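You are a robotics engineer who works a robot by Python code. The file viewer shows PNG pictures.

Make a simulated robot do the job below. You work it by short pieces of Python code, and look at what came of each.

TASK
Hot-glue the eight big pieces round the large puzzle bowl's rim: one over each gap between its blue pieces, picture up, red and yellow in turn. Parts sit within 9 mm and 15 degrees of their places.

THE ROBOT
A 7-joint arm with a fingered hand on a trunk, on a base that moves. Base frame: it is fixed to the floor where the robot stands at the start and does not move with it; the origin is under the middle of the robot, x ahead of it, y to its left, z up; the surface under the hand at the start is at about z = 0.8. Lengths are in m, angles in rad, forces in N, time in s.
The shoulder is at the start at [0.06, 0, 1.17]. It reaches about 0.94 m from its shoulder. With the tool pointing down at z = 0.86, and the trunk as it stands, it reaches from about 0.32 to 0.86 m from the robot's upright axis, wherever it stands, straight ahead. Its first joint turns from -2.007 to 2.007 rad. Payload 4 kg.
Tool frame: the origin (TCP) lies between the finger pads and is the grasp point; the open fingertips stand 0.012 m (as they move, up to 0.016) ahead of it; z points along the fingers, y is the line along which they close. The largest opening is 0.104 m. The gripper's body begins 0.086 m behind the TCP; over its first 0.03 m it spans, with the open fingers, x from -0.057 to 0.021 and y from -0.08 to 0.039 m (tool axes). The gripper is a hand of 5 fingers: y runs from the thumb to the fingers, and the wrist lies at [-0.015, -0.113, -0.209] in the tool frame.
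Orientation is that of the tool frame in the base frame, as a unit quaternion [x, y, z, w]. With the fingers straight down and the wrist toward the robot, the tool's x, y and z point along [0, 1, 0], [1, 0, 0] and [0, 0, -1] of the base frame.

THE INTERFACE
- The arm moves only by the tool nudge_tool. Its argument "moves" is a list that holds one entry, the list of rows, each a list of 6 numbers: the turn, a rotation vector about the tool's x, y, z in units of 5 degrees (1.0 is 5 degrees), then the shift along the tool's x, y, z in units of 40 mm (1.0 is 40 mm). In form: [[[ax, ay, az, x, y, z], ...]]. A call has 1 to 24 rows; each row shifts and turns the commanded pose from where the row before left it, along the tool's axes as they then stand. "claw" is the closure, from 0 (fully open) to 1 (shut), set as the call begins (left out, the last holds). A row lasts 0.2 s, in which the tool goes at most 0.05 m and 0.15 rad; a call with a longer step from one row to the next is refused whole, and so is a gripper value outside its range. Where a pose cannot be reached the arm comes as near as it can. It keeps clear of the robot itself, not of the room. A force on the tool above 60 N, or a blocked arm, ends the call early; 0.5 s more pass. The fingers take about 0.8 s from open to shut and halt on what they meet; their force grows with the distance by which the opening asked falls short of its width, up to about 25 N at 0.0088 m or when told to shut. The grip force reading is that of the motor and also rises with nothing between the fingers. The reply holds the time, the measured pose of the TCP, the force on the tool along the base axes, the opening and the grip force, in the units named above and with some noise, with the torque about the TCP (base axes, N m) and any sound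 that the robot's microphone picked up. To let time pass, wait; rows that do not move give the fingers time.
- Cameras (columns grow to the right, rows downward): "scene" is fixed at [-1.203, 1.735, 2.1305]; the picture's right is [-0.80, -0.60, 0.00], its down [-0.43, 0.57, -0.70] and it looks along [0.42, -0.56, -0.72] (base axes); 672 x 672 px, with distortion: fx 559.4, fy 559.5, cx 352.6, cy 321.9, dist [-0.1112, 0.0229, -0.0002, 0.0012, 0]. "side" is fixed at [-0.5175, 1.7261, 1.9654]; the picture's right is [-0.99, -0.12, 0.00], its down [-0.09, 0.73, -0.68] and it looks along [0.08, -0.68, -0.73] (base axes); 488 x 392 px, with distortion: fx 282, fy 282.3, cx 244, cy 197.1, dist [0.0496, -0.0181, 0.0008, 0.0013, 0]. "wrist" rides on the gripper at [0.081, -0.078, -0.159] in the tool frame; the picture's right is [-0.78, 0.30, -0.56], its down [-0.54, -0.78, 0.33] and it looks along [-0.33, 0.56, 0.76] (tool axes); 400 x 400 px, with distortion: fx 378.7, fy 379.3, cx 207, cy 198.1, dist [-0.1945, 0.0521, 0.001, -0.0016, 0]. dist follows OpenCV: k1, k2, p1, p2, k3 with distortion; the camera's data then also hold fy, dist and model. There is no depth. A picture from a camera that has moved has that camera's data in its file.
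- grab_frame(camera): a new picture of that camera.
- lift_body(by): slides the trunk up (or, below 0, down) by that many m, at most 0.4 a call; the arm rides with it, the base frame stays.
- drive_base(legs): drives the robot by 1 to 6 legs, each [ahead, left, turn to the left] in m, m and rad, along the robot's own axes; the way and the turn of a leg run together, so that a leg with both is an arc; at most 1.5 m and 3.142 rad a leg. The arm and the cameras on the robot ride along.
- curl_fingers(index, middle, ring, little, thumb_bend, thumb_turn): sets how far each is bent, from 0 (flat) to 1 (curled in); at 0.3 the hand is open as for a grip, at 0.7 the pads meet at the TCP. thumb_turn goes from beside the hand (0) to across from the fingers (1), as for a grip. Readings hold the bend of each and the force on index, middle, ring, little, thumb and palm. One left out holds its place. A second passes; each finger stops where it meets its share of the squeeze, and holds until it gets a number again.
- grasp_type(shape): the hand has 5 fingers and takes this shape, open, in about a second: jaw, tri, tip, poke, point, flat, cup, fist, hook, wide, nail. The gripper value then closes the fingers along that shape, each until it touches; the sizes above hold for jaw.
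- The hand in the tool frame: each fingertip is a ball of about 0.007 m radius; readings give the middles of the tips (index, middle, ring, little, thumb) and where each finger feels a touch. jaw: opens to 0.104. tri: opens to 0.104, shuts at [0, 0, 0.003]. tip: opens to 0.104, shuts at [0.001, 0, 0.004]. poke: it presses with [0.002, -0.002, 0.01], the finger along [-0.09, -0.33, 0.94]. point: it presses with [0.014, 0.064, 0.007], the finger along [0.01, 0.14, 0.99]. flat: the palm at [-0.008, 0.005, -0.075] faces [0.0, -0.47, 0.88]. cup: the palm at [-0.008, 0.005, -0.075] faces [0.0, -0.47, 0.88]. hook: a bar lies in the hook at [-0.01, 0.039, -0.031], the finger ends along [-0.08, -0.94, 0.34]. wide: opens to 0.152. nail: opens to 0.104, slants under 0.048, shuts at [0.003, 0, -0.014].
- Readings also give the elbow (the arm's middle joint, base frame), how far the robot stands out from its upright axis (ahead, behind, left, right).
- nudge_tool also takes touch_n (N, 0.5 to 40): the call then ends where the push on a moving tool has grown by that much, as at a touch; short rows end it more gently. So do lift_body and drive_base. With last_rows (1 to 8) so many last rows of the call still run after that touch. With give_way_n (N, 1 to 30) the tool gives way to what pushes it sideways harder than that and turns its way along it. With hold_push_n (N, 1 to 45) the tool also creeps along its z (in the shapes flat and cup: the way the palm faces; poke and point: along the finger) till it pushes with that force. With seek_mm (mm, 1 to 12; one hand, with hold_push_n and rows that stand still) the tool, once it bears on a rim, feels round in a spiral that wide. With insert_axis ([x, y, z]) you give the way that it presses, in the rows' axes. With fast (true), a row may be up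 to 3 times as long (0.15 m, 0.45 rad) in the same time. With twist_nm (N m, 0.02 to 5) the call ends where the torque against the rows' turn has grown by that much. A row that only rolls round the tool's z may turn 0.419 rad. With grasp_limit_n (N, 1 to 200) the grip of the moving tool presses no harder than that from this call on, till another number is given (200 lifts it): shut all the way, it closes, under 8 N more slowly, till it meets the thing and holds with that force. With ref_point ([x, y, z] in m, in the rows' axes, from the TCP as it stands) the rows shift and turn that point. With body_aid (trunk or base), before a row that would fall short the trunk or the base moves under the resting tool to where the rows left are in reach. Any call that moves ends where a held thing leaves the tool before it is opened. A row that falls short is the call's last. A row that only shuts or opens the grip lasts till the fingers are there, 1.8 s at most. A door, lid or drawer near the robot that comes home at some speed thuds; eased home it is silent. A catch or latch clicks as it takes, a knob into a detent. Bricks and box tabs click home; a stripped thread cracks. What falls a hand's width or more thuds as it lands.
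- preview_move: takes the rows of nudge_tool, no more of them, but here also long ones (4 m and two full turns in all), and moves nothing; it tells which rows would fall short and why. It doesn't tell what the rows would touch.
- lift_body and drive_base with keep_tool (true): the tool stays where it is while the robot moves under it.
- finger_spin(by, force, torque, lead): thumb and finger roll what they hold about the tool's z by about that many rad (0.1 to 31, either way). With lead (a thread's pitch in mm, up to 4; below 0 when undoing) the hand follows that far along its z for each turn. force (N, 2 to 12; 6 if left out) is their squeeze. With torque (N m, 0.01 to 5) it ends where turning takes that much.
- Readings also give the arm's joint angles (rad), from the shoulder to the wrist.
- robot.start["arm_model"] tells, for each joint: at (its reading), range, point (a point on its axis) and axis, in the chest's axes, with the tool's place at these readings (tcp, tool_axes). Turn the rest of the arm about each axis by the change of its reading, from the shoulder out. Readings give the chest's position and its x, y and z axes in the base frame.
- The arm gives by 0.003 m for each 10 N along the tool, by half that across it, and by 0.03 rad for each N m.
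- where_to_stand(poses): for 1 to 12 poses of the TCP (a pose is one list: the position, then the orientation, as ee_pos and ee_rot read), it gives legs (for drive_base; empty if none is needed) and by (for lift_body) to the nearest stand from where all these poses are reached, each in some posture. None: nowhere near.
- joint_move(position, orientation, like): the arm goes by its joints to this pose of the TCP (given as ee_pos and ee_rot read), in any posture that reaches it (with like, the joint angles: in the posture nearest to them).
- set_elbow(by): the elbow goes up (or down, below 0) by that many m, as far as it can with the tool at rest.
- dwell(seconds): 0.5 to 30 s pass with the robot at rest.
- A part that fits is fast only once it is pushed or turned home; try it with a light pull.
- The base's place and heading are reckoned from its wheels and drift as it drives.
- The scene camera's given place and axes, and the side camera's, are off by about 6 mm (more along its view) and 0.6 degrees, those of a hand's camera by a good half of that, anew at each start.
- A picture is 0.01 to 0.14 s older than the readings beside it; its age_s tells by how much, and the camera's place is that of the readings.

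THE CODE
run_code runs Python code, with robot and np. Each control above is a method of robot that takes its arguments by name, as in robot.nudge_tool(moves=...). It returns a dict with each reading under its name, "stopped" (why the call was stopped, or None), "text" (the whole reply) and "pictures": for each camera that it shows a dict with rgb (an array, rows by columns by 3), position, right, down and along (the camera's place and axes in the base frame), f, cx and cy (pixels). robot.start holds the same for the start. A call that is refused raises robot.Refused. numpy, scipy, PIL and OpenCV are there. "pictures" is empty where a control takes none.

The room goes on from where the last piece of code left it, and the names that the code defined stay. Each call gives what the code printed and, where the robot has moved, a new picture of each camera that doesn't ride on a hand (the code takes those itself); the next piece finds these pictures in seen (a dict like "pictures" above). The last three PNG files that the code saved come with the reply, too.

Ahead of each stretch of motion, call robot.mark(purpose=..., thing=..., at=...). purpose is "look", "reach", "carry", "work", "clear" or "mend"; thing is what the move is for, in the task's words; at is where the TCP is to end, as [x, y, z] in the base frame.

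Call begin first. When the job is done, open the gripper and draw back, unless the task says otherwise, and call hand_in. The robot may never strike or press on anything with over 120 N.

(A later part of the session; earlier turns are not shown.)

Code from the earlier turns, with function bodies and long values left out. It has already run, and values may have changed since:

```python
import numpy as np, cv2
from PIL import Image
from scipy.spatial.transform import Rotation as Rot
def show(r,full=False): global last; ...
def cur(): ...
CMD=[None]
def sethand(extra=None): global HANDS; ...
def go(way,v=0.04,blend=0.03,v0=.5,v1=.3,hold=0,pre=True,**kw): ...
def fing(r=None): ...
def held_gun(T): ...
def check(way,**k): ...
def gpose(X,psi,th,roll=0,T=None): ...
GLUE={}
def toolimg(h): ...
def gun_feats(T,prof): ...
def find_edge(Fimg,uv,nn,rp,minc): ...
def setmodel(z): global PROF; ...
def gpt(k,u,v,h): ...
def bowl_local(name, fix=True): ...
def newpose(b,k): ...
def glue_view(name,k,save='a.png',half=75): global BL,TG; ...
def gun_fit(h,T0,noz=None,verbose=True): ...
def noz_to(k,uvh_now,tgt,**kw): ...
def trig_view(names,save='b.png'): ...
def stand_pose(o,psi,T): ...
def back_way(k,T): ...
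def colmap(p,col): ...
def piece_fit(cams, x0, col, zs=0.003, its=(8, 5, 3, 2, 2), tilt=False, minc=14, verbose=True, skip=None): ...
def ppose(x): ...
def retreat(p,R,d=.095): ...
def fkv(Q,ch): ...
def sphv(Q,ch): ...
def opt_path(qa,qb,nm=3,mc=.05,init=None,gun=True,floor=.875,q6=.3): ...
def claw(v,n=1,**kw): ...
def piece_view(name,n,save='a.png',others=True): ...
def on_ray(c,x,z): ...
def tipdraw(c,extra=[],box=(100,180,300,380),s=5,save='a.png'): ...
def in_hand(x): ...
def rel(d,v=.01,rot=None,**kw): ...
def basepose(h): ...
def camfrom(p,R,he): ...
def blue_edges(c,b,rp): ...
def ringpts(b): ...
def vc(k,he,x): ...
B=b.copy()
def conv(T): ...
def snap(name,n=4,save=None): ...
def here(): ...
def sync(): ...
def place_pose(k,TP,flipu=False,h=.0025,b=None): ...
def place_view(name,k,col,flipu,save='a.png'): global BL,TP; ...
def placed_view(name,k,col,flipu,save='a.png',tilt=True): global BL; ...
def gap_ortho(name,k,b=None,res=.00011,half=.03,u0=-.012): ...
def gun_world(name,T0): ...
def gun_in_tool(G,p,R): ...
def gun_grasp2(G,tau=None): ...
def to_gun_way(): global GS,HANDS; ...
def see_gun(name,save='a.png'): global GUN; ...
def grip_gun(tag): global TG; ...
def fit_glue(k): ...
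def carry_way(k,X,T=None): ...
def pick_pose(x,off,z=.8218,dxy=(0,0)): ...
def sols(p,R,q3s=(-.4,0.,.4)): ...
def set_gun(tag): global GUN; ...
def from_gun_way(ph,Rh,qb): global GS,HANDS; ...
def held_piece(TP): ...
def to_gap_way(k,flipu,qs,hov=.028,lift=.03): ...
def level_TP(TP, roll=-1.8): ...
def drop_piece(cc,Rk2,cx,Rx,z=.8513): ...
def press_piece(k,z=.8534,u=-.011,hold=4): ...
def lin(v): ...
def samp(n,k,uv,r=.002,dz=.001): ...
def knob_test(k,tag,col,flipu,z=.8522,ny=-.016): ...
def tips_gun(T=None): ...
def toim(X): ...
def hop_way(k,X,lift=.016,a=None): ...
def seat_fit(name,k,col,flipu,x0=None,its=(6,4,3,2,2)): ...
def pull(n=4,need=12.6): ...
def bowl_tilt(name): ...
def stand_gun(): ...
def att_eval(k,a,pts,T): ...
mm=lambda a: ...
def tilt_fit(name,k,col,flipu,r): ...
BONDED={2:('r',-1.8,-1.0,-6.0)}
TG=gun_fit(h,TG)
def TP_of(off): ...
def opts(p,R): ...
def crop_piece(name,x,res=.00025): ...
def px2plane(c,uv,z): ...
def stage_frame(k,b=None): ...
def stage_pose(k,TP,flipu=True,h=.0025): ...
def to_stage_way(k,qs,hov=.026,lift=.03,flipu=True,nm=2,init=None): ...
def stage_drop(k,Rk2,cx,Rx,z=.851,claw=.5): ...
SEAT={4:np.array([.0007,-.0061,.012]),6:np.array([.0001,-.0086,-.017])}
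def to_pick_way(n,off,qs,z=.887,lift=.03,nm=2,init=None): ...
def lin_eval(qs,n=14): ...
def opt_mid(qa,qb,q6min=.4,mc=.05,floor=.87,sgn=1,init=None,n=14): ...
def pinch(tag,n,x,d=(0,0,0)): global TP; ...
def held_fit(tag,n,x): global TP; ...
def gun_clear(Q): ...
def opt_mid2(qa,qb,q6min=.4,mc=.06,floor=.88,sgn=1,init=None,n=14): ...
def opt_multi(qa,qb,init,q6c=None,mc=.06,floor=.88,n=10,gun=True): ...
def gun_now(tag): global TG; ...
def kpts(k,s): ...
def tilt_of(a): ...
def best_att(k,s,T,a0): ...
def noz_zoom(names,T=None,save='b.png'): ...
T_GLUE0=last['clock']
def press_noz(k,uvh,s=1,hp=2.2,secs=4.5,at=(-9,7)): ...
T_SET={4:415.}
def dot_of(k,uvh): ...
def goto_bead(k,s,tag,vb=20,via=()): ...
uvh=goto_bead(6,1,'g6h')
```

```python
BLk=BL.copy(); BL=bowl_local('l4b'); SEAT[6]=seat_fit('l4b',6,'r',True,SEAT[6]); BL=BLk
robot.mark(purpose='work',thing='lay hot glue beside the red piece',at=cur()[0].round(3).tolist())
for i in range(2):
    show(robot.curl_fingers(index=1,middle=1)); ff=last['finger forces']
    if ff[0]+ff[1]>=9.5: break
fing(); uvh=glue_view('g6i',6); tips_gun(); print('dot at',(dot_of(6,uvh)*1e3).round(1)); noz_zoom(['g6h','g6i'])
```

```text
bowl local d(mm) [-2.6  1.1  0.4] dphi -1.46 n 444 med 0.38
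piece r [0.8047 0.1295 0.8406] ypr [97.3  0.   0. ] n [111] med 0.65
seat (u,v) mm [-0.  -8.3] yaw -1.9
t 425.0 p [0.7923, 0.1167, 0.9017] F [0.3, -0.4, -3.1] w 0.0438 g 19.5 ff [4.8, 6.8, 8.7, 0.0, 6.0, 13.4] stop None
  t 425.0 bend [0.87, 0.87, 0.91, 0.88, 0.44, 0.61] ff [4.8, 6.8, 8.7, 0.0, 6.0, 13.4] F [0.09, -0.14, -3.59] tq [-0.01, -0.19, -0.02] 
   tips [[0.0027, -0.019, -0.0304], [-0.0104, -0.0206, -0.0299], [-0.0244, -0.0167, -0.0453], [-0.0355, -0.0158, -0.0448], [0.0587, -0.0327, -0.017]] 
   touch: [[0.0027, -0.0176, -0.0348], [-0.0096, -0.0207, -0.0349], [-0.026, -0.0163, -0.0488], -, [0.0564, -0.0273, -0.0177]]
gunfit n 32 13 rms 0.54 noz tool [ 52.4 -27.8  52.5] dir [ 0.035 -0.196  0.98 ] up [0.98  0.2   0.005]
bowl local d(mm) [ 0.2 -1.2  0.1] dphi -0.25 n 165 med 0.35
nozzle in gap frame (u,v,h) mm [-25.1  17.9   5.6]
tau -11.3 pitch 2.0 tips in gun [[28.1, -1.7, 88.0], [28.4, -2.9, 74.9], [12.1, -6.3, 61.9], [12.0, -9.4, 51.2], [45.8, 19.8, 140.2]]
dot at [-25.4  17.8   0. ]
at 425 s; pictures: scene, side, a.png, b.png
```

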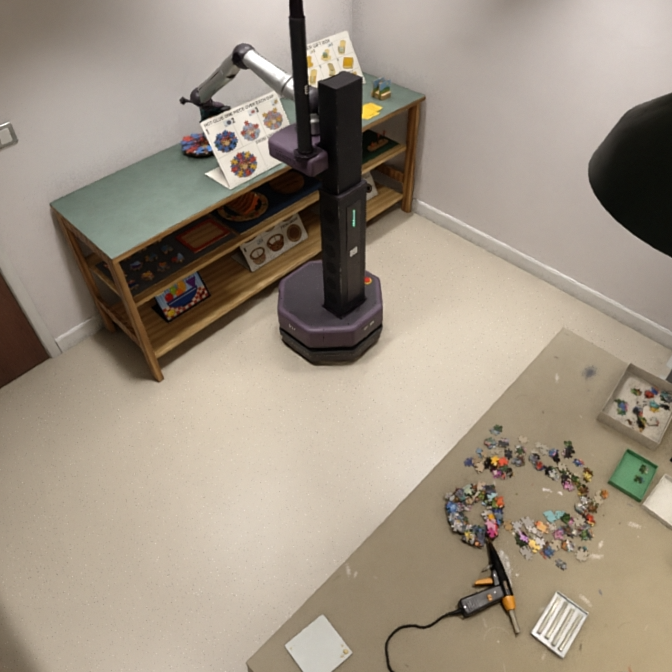

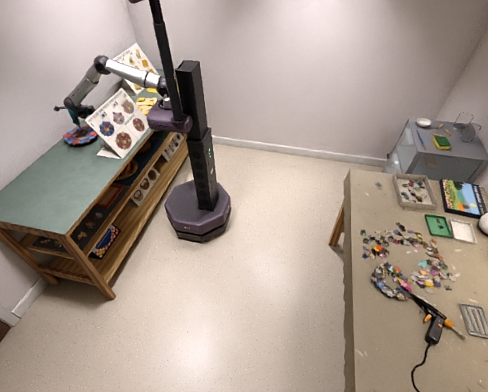

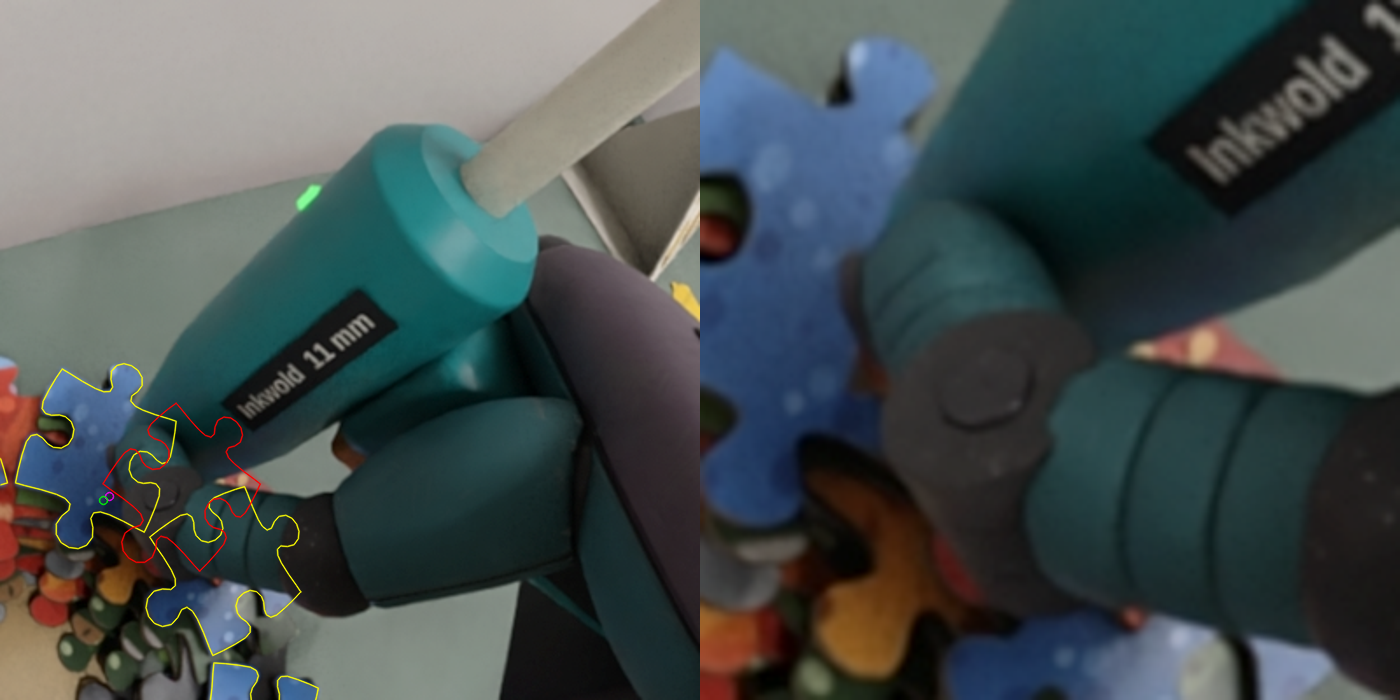

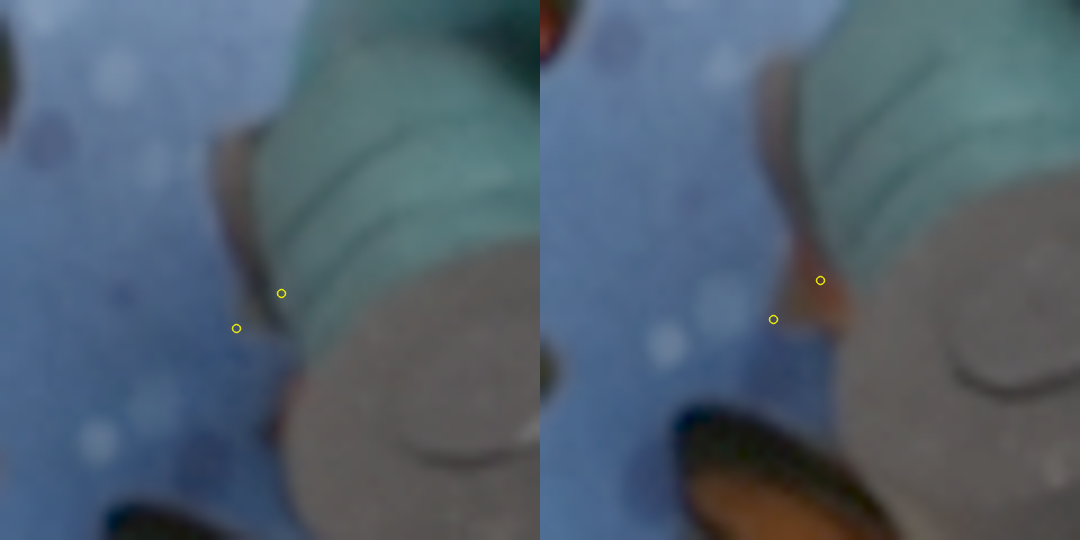

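```python
TGP=TG
def flow_on(k,tag):
    global T_GLUE0
    for i in range(4):
        show(robot.curl_fingers(index=1,middle=1)); ff=last['finger forces']
        if ff[0]+ff[1]>=12.9: break
    T_GLUE0=last['clock']; uvh=glue_view(tag,k); tips_gun(); print('dot at',(dot_of(k,uvh)*1e3).round(1)); return uvh
noz_to(6,uvh,mm([[-17.3,19.9,7.3]]),v=.008,v0=.8,v1=.5,pre=False)
uvh=flow_on(6,'g6j'); noz_zoom(['g6i','g6j'])
```

```text
t 425.9 p [0.7946, 0.1108, 0.9031] F [-0.6, -0.1, -3.6] w 0.0438 g 20.1 ff [4.6, 7.1, 8.5, 0.0, 5.9, 13.9] stop None
  err [-0.002   0.0003 -0.0004] [-0.0005 -0.0012  0.0004] q [-0.094, 1.269, 0.18, 0.979, 1.941, -0.988, -1.234]
   ['touch: [[0.0027, -0.0182, -0.0347], [-0.0101, -0.0196, -0.0349], [-0.0257, -0.0158, -0.0479], -, [0.0576, -0.0272, -0.0171]]']
t 426.8 p [0.7943, 0.1106, 0.9031] F [-0.5, 0.6, -3.7] w 0.0437 g 20.3 ff [5.6, 6.2, 8.7, 0.1, 4.9, 16.4] stop None
t 427.7 p [0.7943, 0.1106, 0.9031] F [1.1, -1.0, -3.1] w 0.0439 g 21.8 ff [7.0, 6.2, 8.6, 0.0, 4.6, 17.6] stop None
gunfit n 32 13 rms 0.44 noz tool [ 53.5 -24.5  52.2] dir [ 0.042 -0.172  0.984] up [ 0.982  0.189 -0.009]
bowl local d(mm) [-1.5 -0.9 -0.4] dphi -0.22 n 153 med 0.38
nozzle in gap frame (u,v,h) mm [-14.6  20.9   8.4]
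tau -9.9 pitch 2.4 tips in gun [[26.4, -1.9, 88.5], [27.7, -3.1, 75.2], [12.2, -4.6, 61.1], [12.5, -8.0, 51.0], [44.5, 21.5, 140.0]]
dot at [-14.9  20.8   0. ]
at 428 s; pictures: scene, side, a.png, b.png
```

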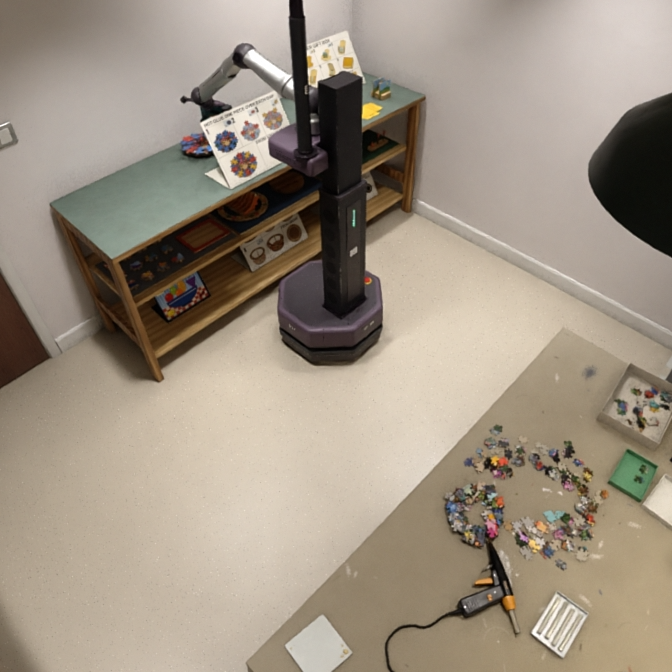

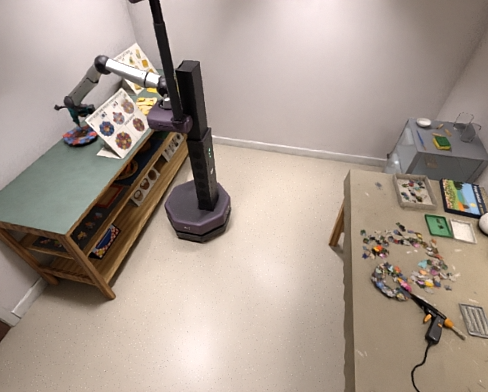

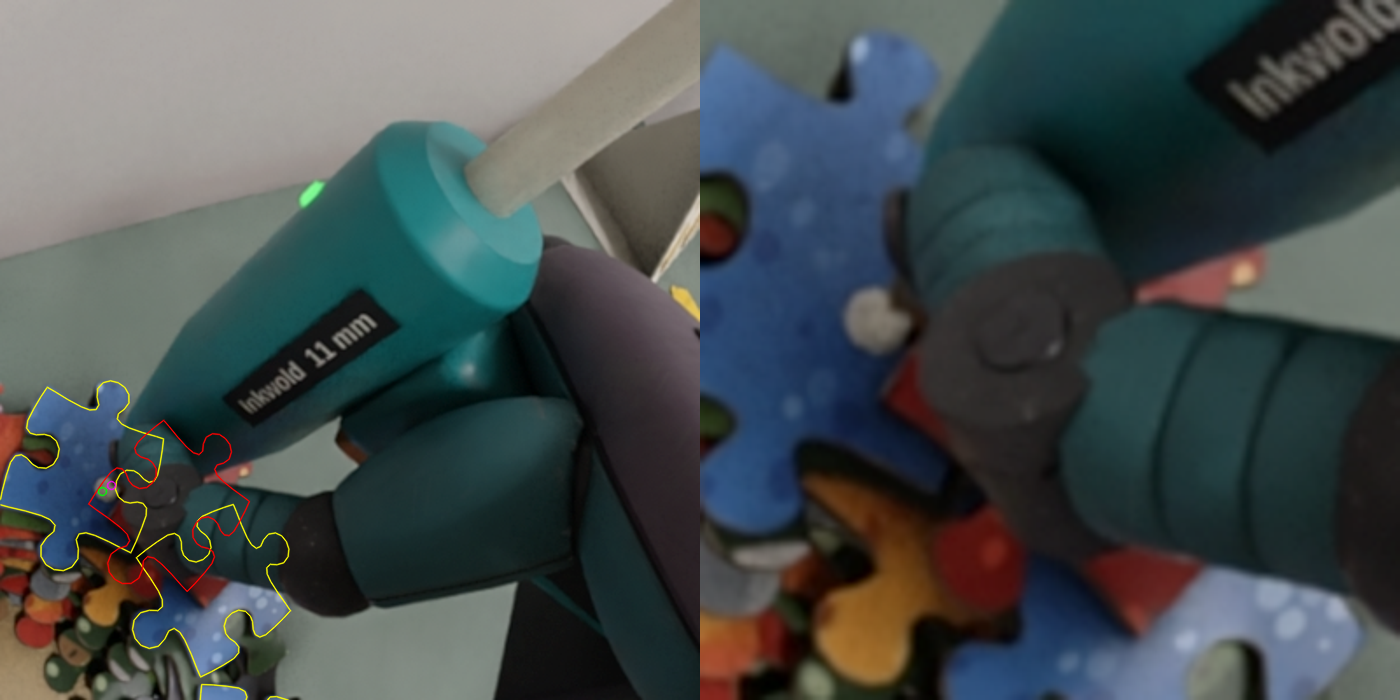

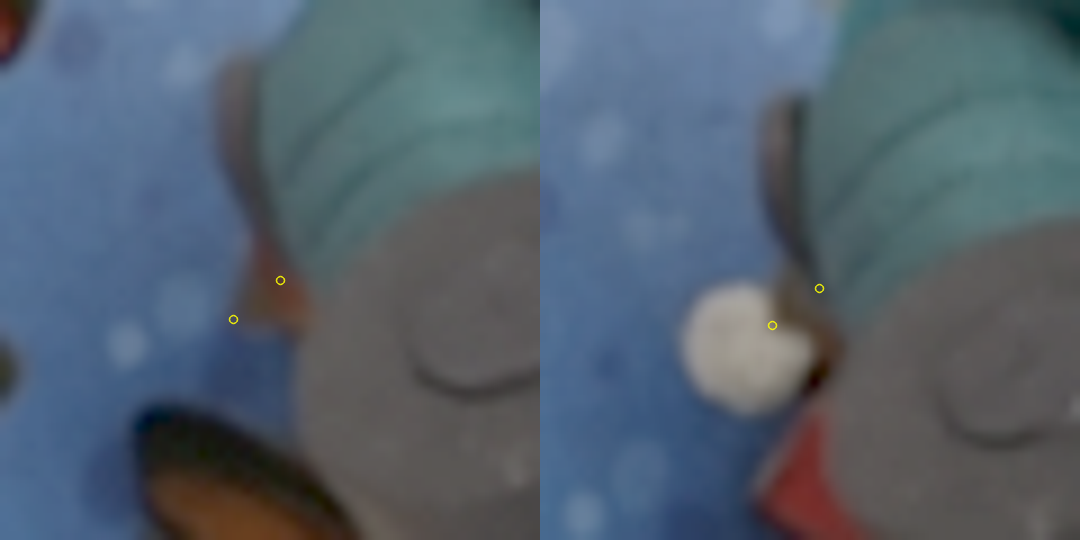

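```python
def bead_and_socket(k,s,uvh,path,tag):
    off=dot_of(k,uvh)-uvh; off[2]=0
    noz_to(k,uvh,[mm([u,s*v,7.2])-off for u,v in path],v=.0038,blend=.002,v0=1,v1=.8,pre=False)
    show(robot.curl_fingers(index=.825,middle=.82))
    uvh=glue_view(tag+'1',k); tips_gun()
    se=SEAT[k]; so=se[:2]+Rot.from_euler('z',se[2]).apply([0,-s*.0162,0])[:2]; e=uvh*1e3
    robot.mark(purpose='carry',thing='piece onto the hot glue',at=(CMD[0][0]+newpose(B,k)[1]@(mm([0,-s*11,2.4])-uvh)).round(3).tolist())
    noz_to(k,uvh,[mm([e[0]-2,e[1]-s*6,9.5]),np.r_[so,.0095],np.r_[so,.0052]],v=.014,blend=.003,v0=.6,v1=.2,pre=False)
    uvh=glue_view(tag+'2',k); print('socket',(so*1e3).round(1),'age',last['clock']-T_GLUE0); noz_zoom([tag+'2'])
    Image.fromarray(np.hstack([gap_ortho(tag+n,k,half=.04,res=.000148,u0=0) for n in '12'])).save('c.png'); return uvh,so
uvh,so=bead_and_socket(6,1,uvh,[(-7.5,21.6),(-1,21),(5.5,19.6),(13.2,19.2)],'g6k')
```

```text
t 429.8 p [0.7986, 0.0836, 0.9024] F [0.0, -0.1, -3.7] w 0.0439 g 22.2 ff [7.0, 6.3, 8.7, 0.0, 4.6, 17.5] stop None
  err [-0.0016  0.001   0.0001] [-0.0026 -0.0015  0.0028] q [-0.049, 1.278, 0.18, 0.963, 1.93, -0.96, -1.267]
   ['touch: [[0.0045, -0.0161, -0.0361], [-0.0094, -0.0173, -0.036], [-0.0253, -0.0163, -0.0477], -, [0.014, -0.0169, -0.0851]]']
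t 430.7 p [0.7987, 0.0835, 0.9024] F [0.5, -0.1, -4.4] w 0.0417 g 12.0 ff [0.0, 0.1, 10.8, 0.1, 4.3, 9.6] stop None
gunfit n 32 9 rms 0.41 noz tool [ 53.4 -23.8  53.2] dir [ 0.041 -0.166  0.985] up [ 0.982  0.189 -0.009]
bowl local d(mm) [-0.3  0.4 -0.4] dphi -0.03 n 100 med 0.39
nozzle in gap frame (u,v,h) mm [15.2 19.7  6.7]
tau -9.6 pitch 2.3 tips in gun [[39.3, -5.4, 89.7], [38.9, -8.4, 75.3], [12.0, -4.3, 62.1], [11.6, -7.8, 51.0], [45.8, 20.9, 138.6]]
t 432.4 p [0.7522, 0.0896, 0.9008] F [-0.6, 0.4, -4.1] w 0.0422 g 12.4 ff [0.0, 0.1, 10.7, 0.0, 4.3, 9.6] stop None
  err [-0.0017 -0.0003  0.    ] [-0.0013  0.0028  0.0021] q [-0.059, 1.169, 0.154, 1.208, 1.873, -0.911, -1.112]
   ['touch: [-, -, [-0.0242, -0.0154, -0.0482], -, [0.0131, -0.0182, -0.0843]]']
gunfit n 32 10 rms 0.39 noz tool [ 53.3 -23.1  52.7] dir [ 0.039 -0.158  0.987] up [ 0.982  0.189 -0.008]
bowl local d(mm) [-0.4 -0.7  0.1] dphi -0.13 n 114 med 0.34
nozzle in gap frame (u,v,h) mm [ -0.1 -24.8   5.1]
socket [ -0.6 -24.5] age 4.699999999999989
bowl local d(mm) [-0.3  0.4 -0.4] dphi -0.03 n 100 med 0.39
bowl local d(mm) [-0.4 -0.7  0.1] dphi -0.13 n 114 med 0.34
at 432 s; pictures: scene, side, a.png, b.png, c.png
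```

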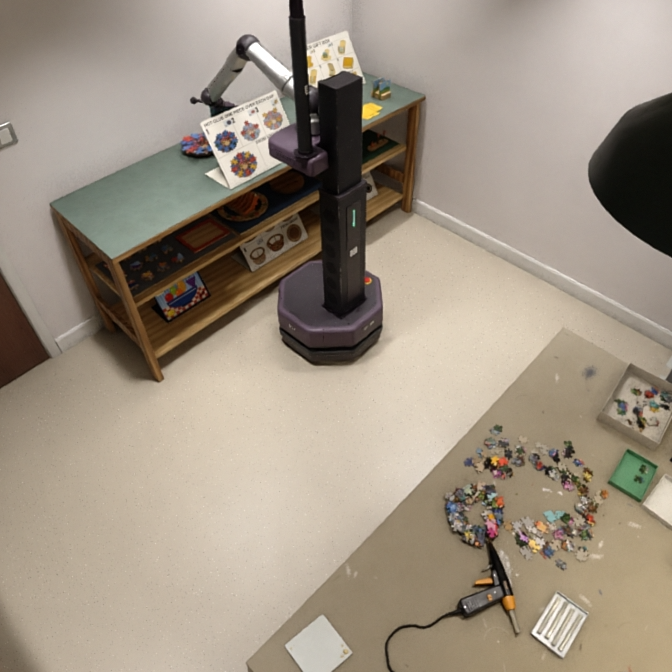

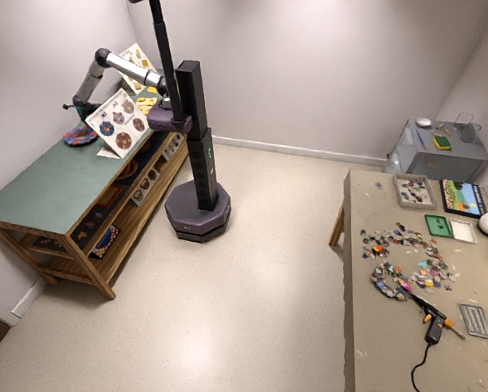

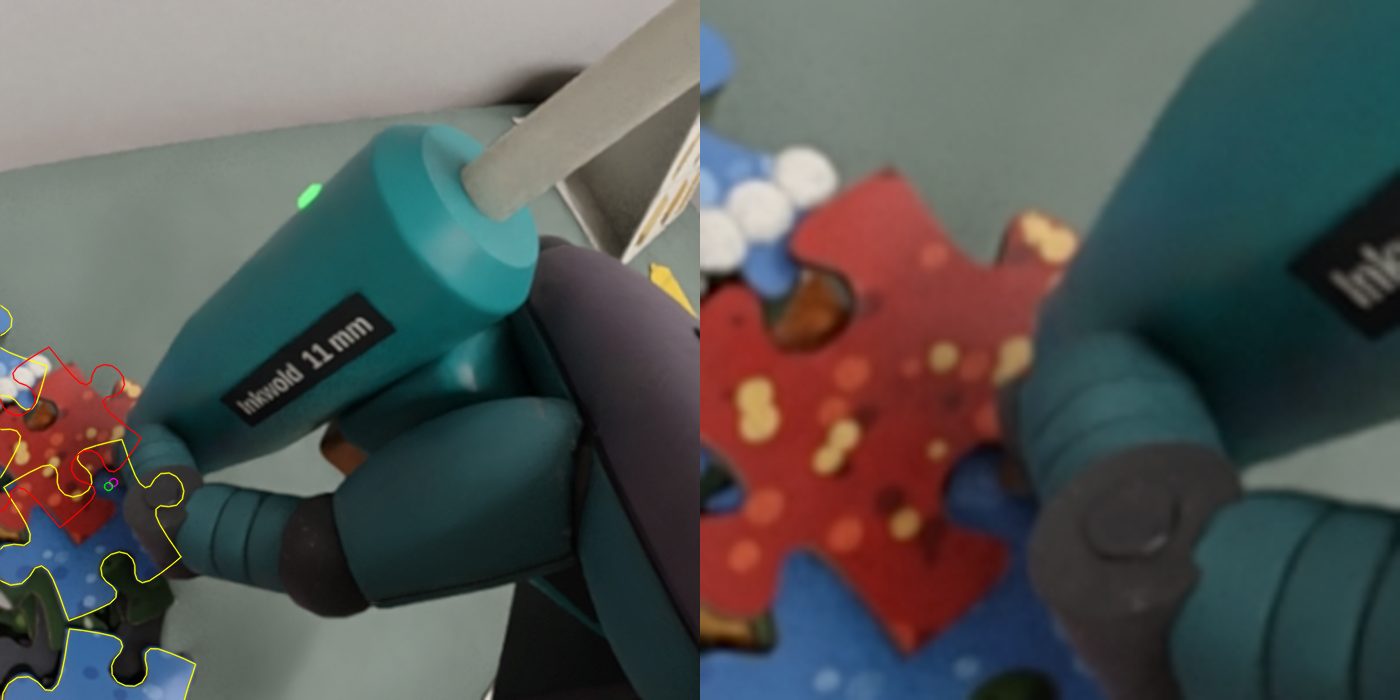

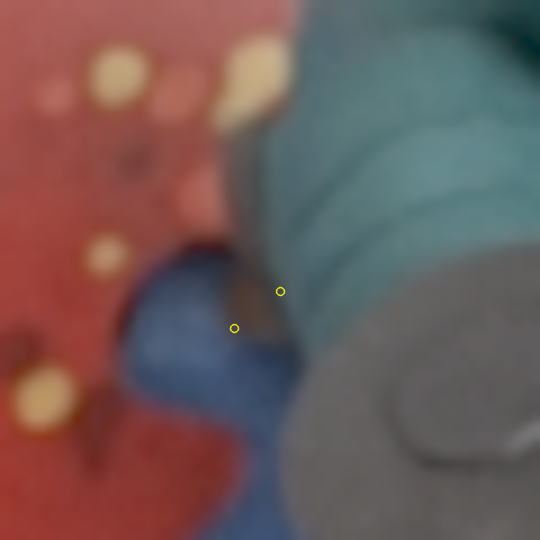

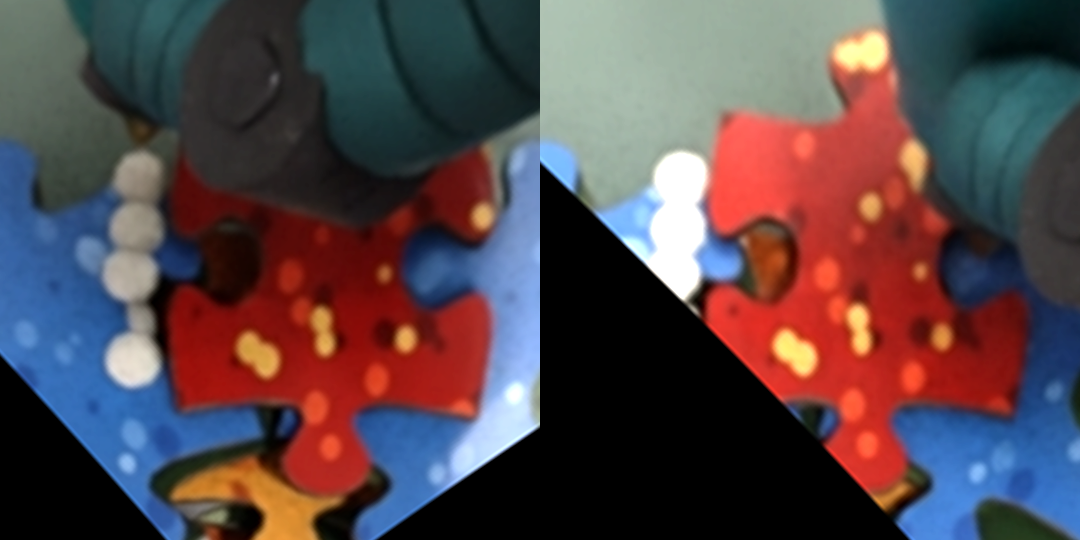

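```python
def slide_on(k,s,uvh,so,tag,col,uend=0.,vend=10.8,h=2.6):
    noz_to(k,uvh,[np.r_[so+[0,s*.0005],h*1e-3],mm([uend,-s*vend,h])],v=.005,blend=.0012,v0=.6,v1=.7,pre=False,hold=1)
    uvh=glue_view(tag,k); print('age',last['clock']-T_GLUE0); fing(); T_SET[k]=last['clock']
    r=seat_fit(tag,k,col,True,[0,0,SEAT[k][2]],its=(8,6,4,3,2,2))
    Image.fromarray(gap_ortho(tag,k,half=.04,res=.000148,u0=0)).save('c.png'); return uvh,r
uvh,r=slide_on(6,1,uvh,so,'g6l','r',uend=-.3)
```

```text
t 433.7 p [0.7658, 0.0928, 0.8999] F [-0.3, 0.0, -4.4] w 0.042 g 12.4 ff [0.0, 0.1, 10.4, 0.0, 4.3, 9.4] stop None
  err [-0.0018  0.0001  0.0016] [-0.0028  0.0003  0.0003] q [-0.063, 1.206, 0.166, 1.136, 1.885, -0.932, -1.148]
   ['touch: [-, -, [-0.0247, -0.0153, -0.0481], -, [0.0138, -0.0181, -0.0848]]']
gunfit n 32 9 rms 0.38 noz tool [ 52.9 -23.4  53.2] dir [ 0.036 -0.162  0.986] up [ 0.983  0.186 -0.006]
bowl local d(mm) [-0.9 -0.9  0.3] dphi -0.18 n 127 med 0.34
nozzle in gap frame (u,v,h) mm [ -0.6 -11.1   3.5]
age 6.0
  t 433.7 bend [0.82, 0.82, 0.91, 0.88, 0.45, 0.61] ff [0.0, 0.1, 10.4, 0.0, 4.3, 9.4] F [-0.3, 0.0, -4.4] tq [-0.03, -0.16, 0.03] 
   tips [[0.0045, -0.015, -0.0179], [-0.0097, -0.0154, -0.019], [-0.0235, -0.0168, -0.0447], [-0.035, -0.0154, -0.0444], [0.0577, -0.0323, -0.0164]] 
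   touch: [-, -, [-0.0247, -0.0153, -0.0481], -, [0.0138, -0.0181, -0.0848]]
piece r [0.8173 0.1281 0.8405] ypr [101.9   0.    0. ] n [84] med 0.35
seat (u,v) mm [1.2 0.6] yaw 1.4
bowl local d(mm) [-0.9 -0.9  0.3] dphi -0.18 n 127 med 0.34
at 434 s; pictures: scene, side, a.png, b.png, c.png
```

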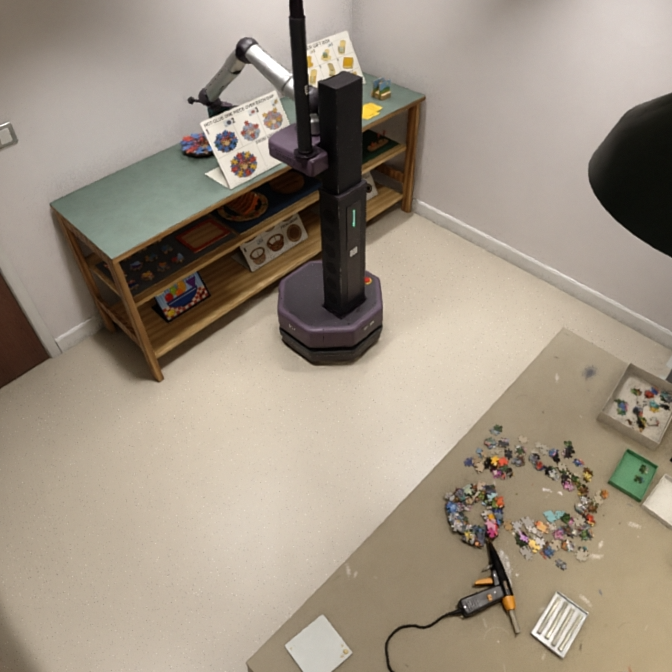

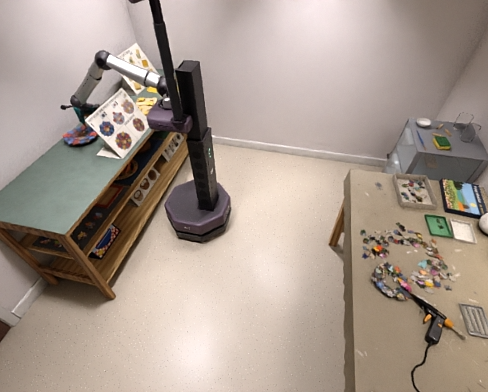

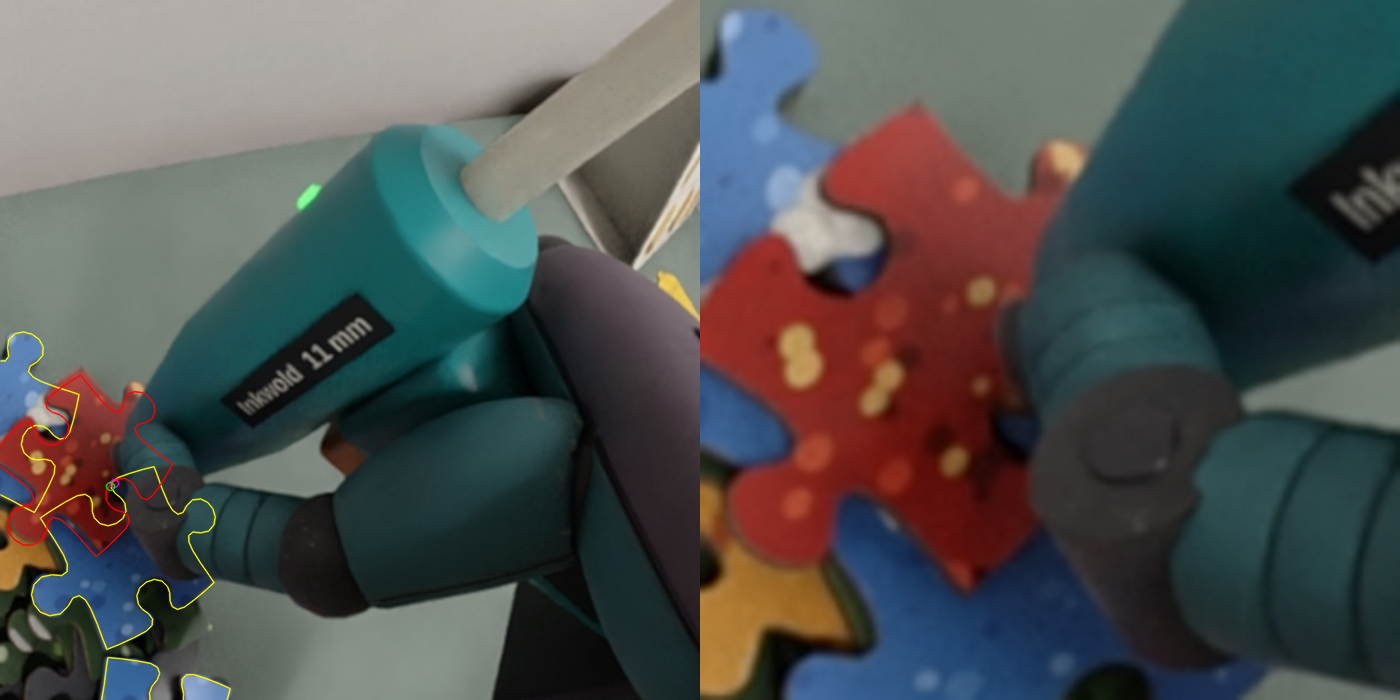

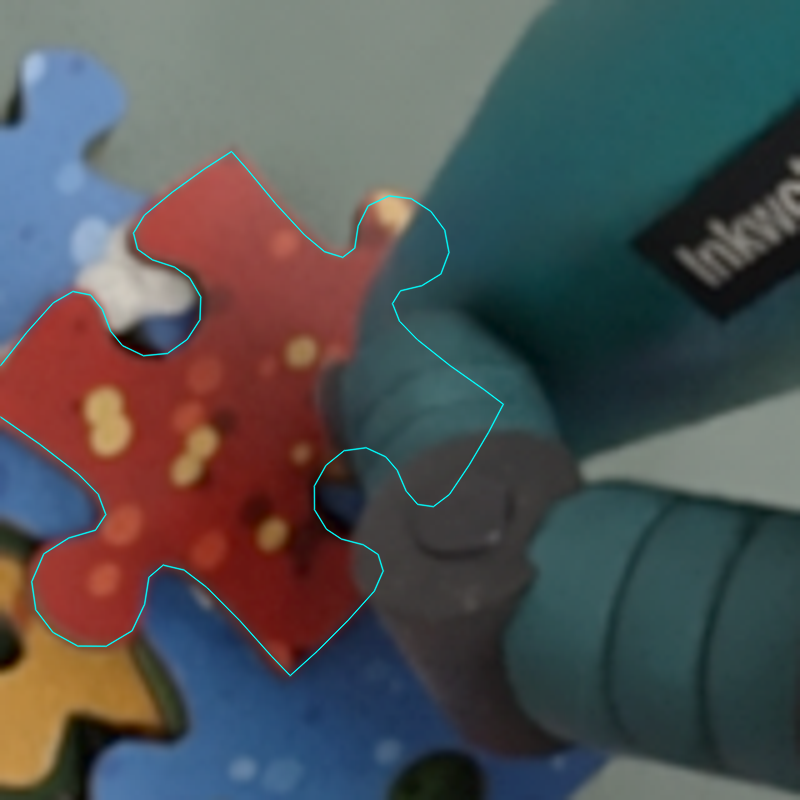

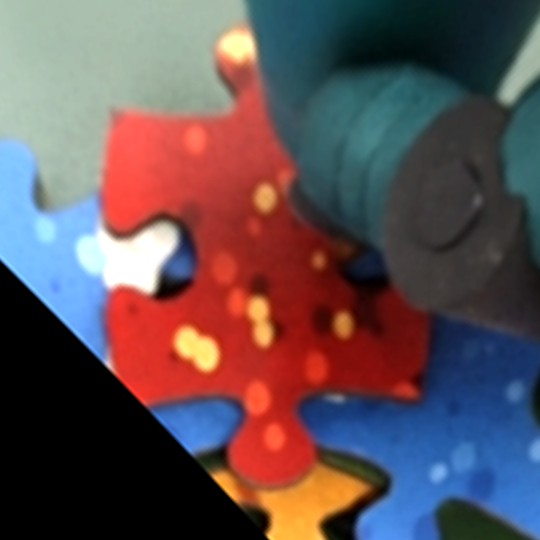

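```python
press_noz(6,uvh,hp=2.8)
uvh=glue_view('g6m',6); r=seat_fit('g6m',6,'r',True,r,its=(5,4,3,2,2)); BONDED[6]=('r',*(r[:2]*1e3).round(1),round(np.degrees(r[2]),1))
B[:]=BL; B[2]=.8379
def goto_bead(k,s,tag,vb=20,via=(),u0=-17.5):
    sync(); sethand(held_gun(TG)); X=gpt(k,u0*1e-3,s*vb*1e-3,.009); a=GLUE[k]; pe,Re=gpose(X,*a,TGP); p,R=CMD[0]
    way=[(p+[0,0,.014],R)]+list(via)+[(pe+[0,0,.006],Re),(pe,Re)]
    _,ps,o=check(way,v=.03,blend=.01); assert o[:,1].min()>.025 and o[:,2].min()>.012 and o[:,0].max()<.001
    robot.mark(purpose='carry',thing='glue gun to the next gap',at=pe.round(3).tolist())
    go(way,v=.03,blend=.01,v0=.3,v1=.15); sync()
    uvh=glue_view(tag,k); tips_gun(); return uvh
sethand(held_gun(TG)); GLUE[0]=best_att(0,-1,TGP,GLUE[0])
uvh=goto_bead(0,-1,'g0a'); r=seat_fit('g0a',0,'r',True,SEAT[0]); fing()
```

```text
t 435.3 p [0.7817, 0.1043, 0.8997] F [-0.4, -0.4, 1.2] w 0.0418 g 13.1 ff [0.0, 0.0, 9.8, 0.0, 4.6, 10.8] stop None
  err [-0.0021 -0.      0.0022] [-0.0001 -0.0032  0.0006] q [-0.075, 1.243, 0.187, 1.052, 1.902, -0.967, -1.187]
   ['touch: [-, -, [-0.0251, -0.0156, -0.0469], -, [0.0137, -0.0173, -0.0846]]']
  t 435.3 bend [0.82, 0.82, 0.91, 0.88, 0.45, 0.61] ff [0.0, 0.0, 9.8, 0.0, 4.6, 10.8] F [-1.16, -0.43, 0.25] tq [0.11, -0.3, 0.06] 
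   tips [[0.0045, -0.015, -0.0179], [-0.0097, -0.0154, -0.019], [-0.0235, -0.0168, -0.0447], [-0.035, -0.0154, -0.0444], [0.0577, -0.0323, -0.0164]] 
   touch: [-, -, [-0.0251, -0.0156, -0.0469], -, [0.0137, -0.0173, -0.0846]]
t 439.8 p [0.7826, 0.1048, 0.9003] F [-0.7, -0.1, 1.2] w 0.042 g 12.6 ff [0.0, 0.0, 10.4, 0.0, 4.9, 11.0] stop None
  t 439.8 bend [0.82, 0.82, 0.91, 0.88, 0.45, 0.61] ff [0.0, 0.0, 10.4, 0.0, 4.9, 11.0] F [-1.07, -0.58, 1.67] tq [0.13, -0.35, 0.03] 
   tips [[0.0045, -0.015, -0.0179], [-0.0097, -0.0154, -0.019], [-0.0235, -0.0168, -0.0447], [-0.035, -0.0154, -0.0444], [0.0586, -0.0316, -0.018]] 
   touch: [-, -, [-0.0255, -0.0164, -0.0479], -, [0.0146, -0.0178, -0.0852]]
gunfit n 32 11 rms 0.44 noz tool [ 54.7 -22.8  51.9] dir [ 0.049 -0.156  0.987] up [ 0.982  0.189 -0.019]
bowl local d(mm) [ 0.3 -0.5 -0.3] dphi 1.33 n 150 med 0.36
nozzle in gap frame (u,v,h) mm [-9.2  6.9  5.5]
piece r [0.8206 0.1293 0.8399] ypr [103.5   0.   -0. ] n [56] med 0.33
seat (u,v) mm [0.7 0.6] yaw 1.5
0 -1 [19.9 89.5 -0.2] tilt 0.5 err 0.0000 card 0.058 wall 0.025 q4 0.55 q6 -0.98
5 rows; ikerr 0.0 clear card/wall/table/bowl [0.0683 0.0526 0.0472 0.0073] q [-0.18  1.36  0.2   0.8   1.88 -1.01 -1.29] maxdq [0.03 0.04 0.   0.07 0.01 0.01 0.03] q2max 1.36
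t 441.5 p [0.8346, 0.1657, 0.9035] F [0.1, 0.4, -3.5] w 0.042 g 12.6 ff [0.0, 0.0, 10.6, 0.1, 4.4, 9.0] stop None
  err [-0.0027 -0.0005 -0.0018] [-0.0093  0.01   -0.0019] q [-0.19, 1.36, 0.188, 0.812, 1.894, -1.011, -1.299]
   ['touch: [-, -, [-0.0248, -0.0161, -0.0467], -, [0.0129, -0.0175, -0.0838]]']
gunfit n 32 14 rms 0.44 noz tool [ 53.5 -23.2  52.7] dir [ 0.04  -0.159  0.986] up [ 0.981  0.194 -0.009]
bowl local d(mm) [-1.1 -0.5  0.5] dphi 0.06 n 161 med 0.32
nozzle in gap frame (u,v,h) mm [-16.4 -24.3   6.6]
tau -9.2 pitch 2.3 tips in gun [[39.9, -5.7, 89.5], [38.3, -7.9, 75.5], [12.6, -4.9, 61.9], [12.2, -8.5, 50.9], [45.5, 20.7, 138.6]]
piece r [0.8794 0.2363 0.8407] ypr [-172.5    0.     0. ] n [63] med 0.42
seat (u,v) mm [-3.   7.4] yaw -4.5
  t 441.5 bend [0.82, 0.82, 0.91, 0.88, 0.45, 0.61] ff [0.0, 0.0, 10.6, 0.1, 4.4, 9.0] F [0.1, 0.4, -3.5] tq [-0.05, -0.19, -0.01] 
   tips [[0.0045, -0.015, -0.0179], [-0.0097, -0.0154, -0.019], [-0.0235, -0.0168, -0.0447], [-0.035, -0.0154, -0.0444], [0.0579, -0.032, -0.0171]] 
   touch: [-, -, [-0.0248, -0.0161, -0.0467], -, [0.0129, -0.0175, -0.0838]]
at 441 s; pictures: scene, side, a.png, b.png
```

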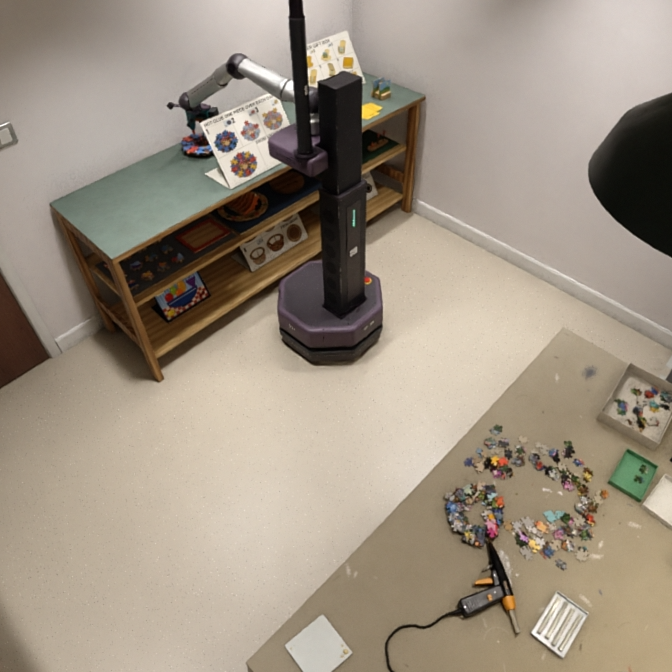

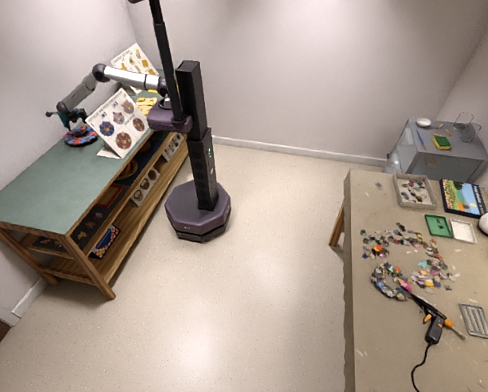

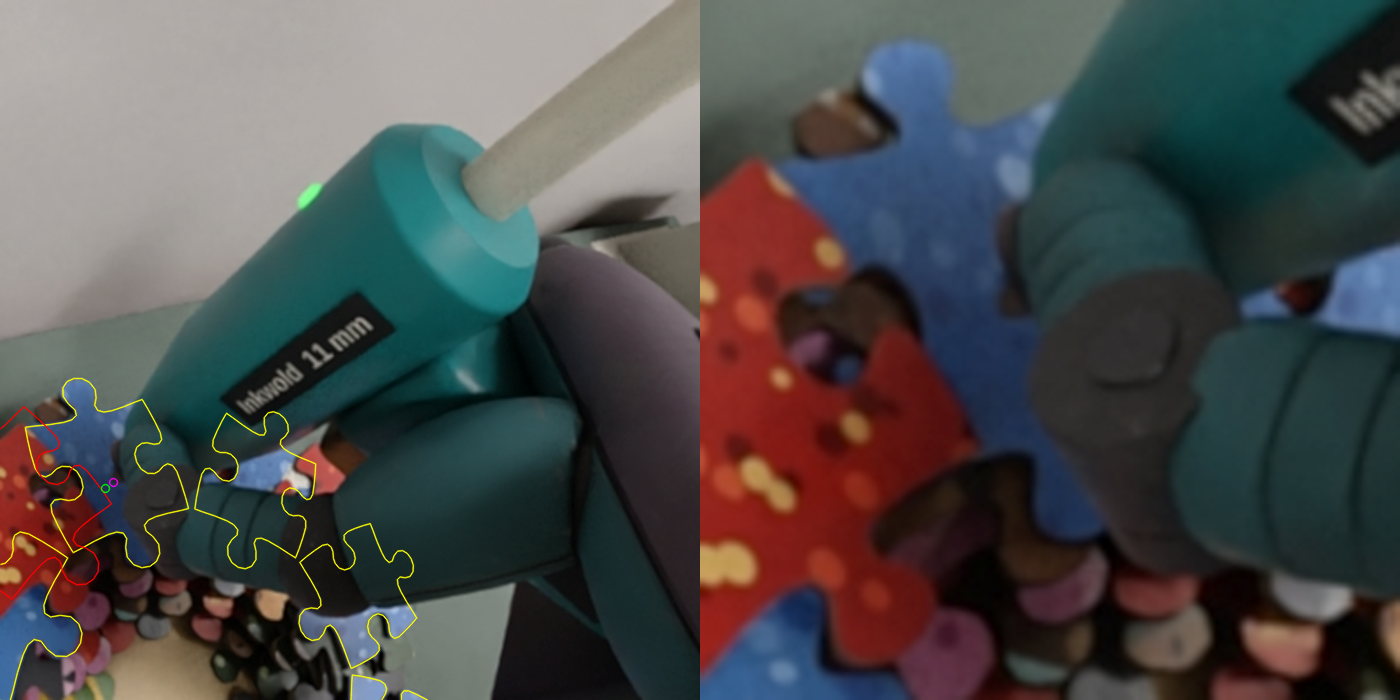

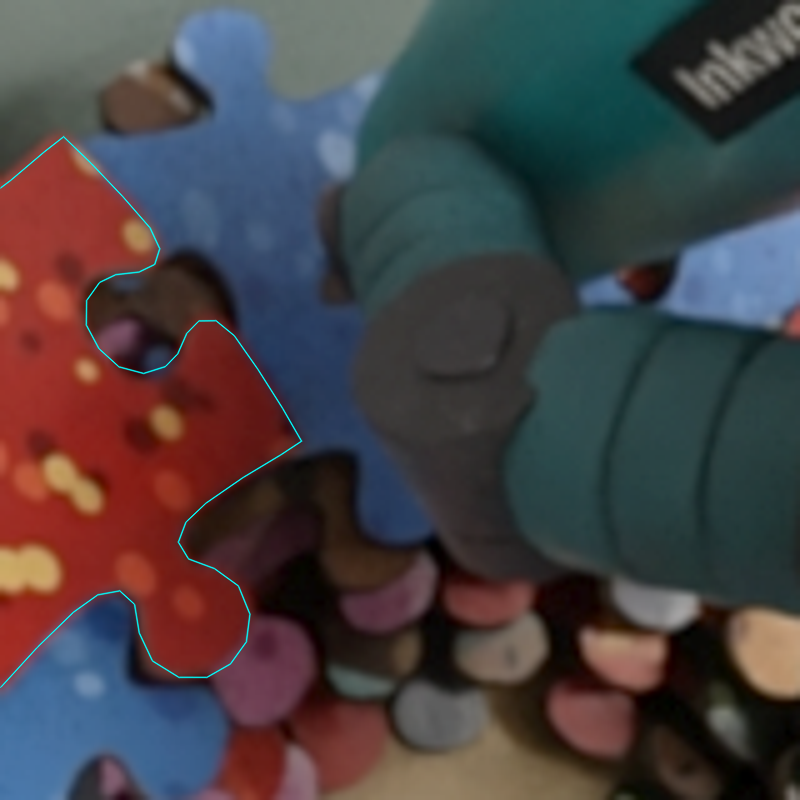

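```python
SEAT[0]=np.array([-.0029,.0072,-.076])
def take_up(k,tag):
    robot.mark(purpose='work',thing='lay hot glue beside the piece',at=cur()[0].round(3).tolist())
    for i in range(2):
        show(robot.curl_fingers(index=1,middle=1)); ff=last['finger forces']
        if ff[0]+ff[1]>=11.7: break
    uvh=glue_view(tag,k); tips_gun(); print('dot at',(dot_of(k,uvh)*1e3).round(1)); noz_zoom([tag]); return uvh
uvh=take_up(0,'g0b')
```

```text
t 442.4 p [0.8347, 0.1658, 0.9034] F [-1.0, -0.5, -5.0] w 0.0434 g 18.7 ff [4.2, 6.7, 9.0, 0.0, 5.4, 12.6] stop None
t 443.3 p [0.8347, 0.1658, 0.9034] F [-0.4, 0.1, -4.0] w 0.0432 g 20.2 ff [5.1, 6.2, 9.0, 0.0, 4.6, 15.6] stop None
gunfit n 32 13 rms 0.40 noz tool [ 53.7 -24.7  51.7] dir [ 0.04  -0.171  0.984] up [ 0.981  0.195 -0.006]
bowl local d(mm) [-1.1 -0.5  0.4] dphi 0.10 n 164 med 0.36
nozzle in gap frame (u,v,h) mm [-16.5 -22.5   7.3]
tau -9.8 pitch 2.3 tips in gun [[28.9, -2.6, 88.6], [28.1, -2.7, 74.2], [11.8, -5.0, 61.6], [13.4, -9.1, 51.6], [46.1, 20.4, 139.9]]
dot at [-16.4 -22.8   0. ]
at 443 s; pictures: scene, side, a.png, b.png
```

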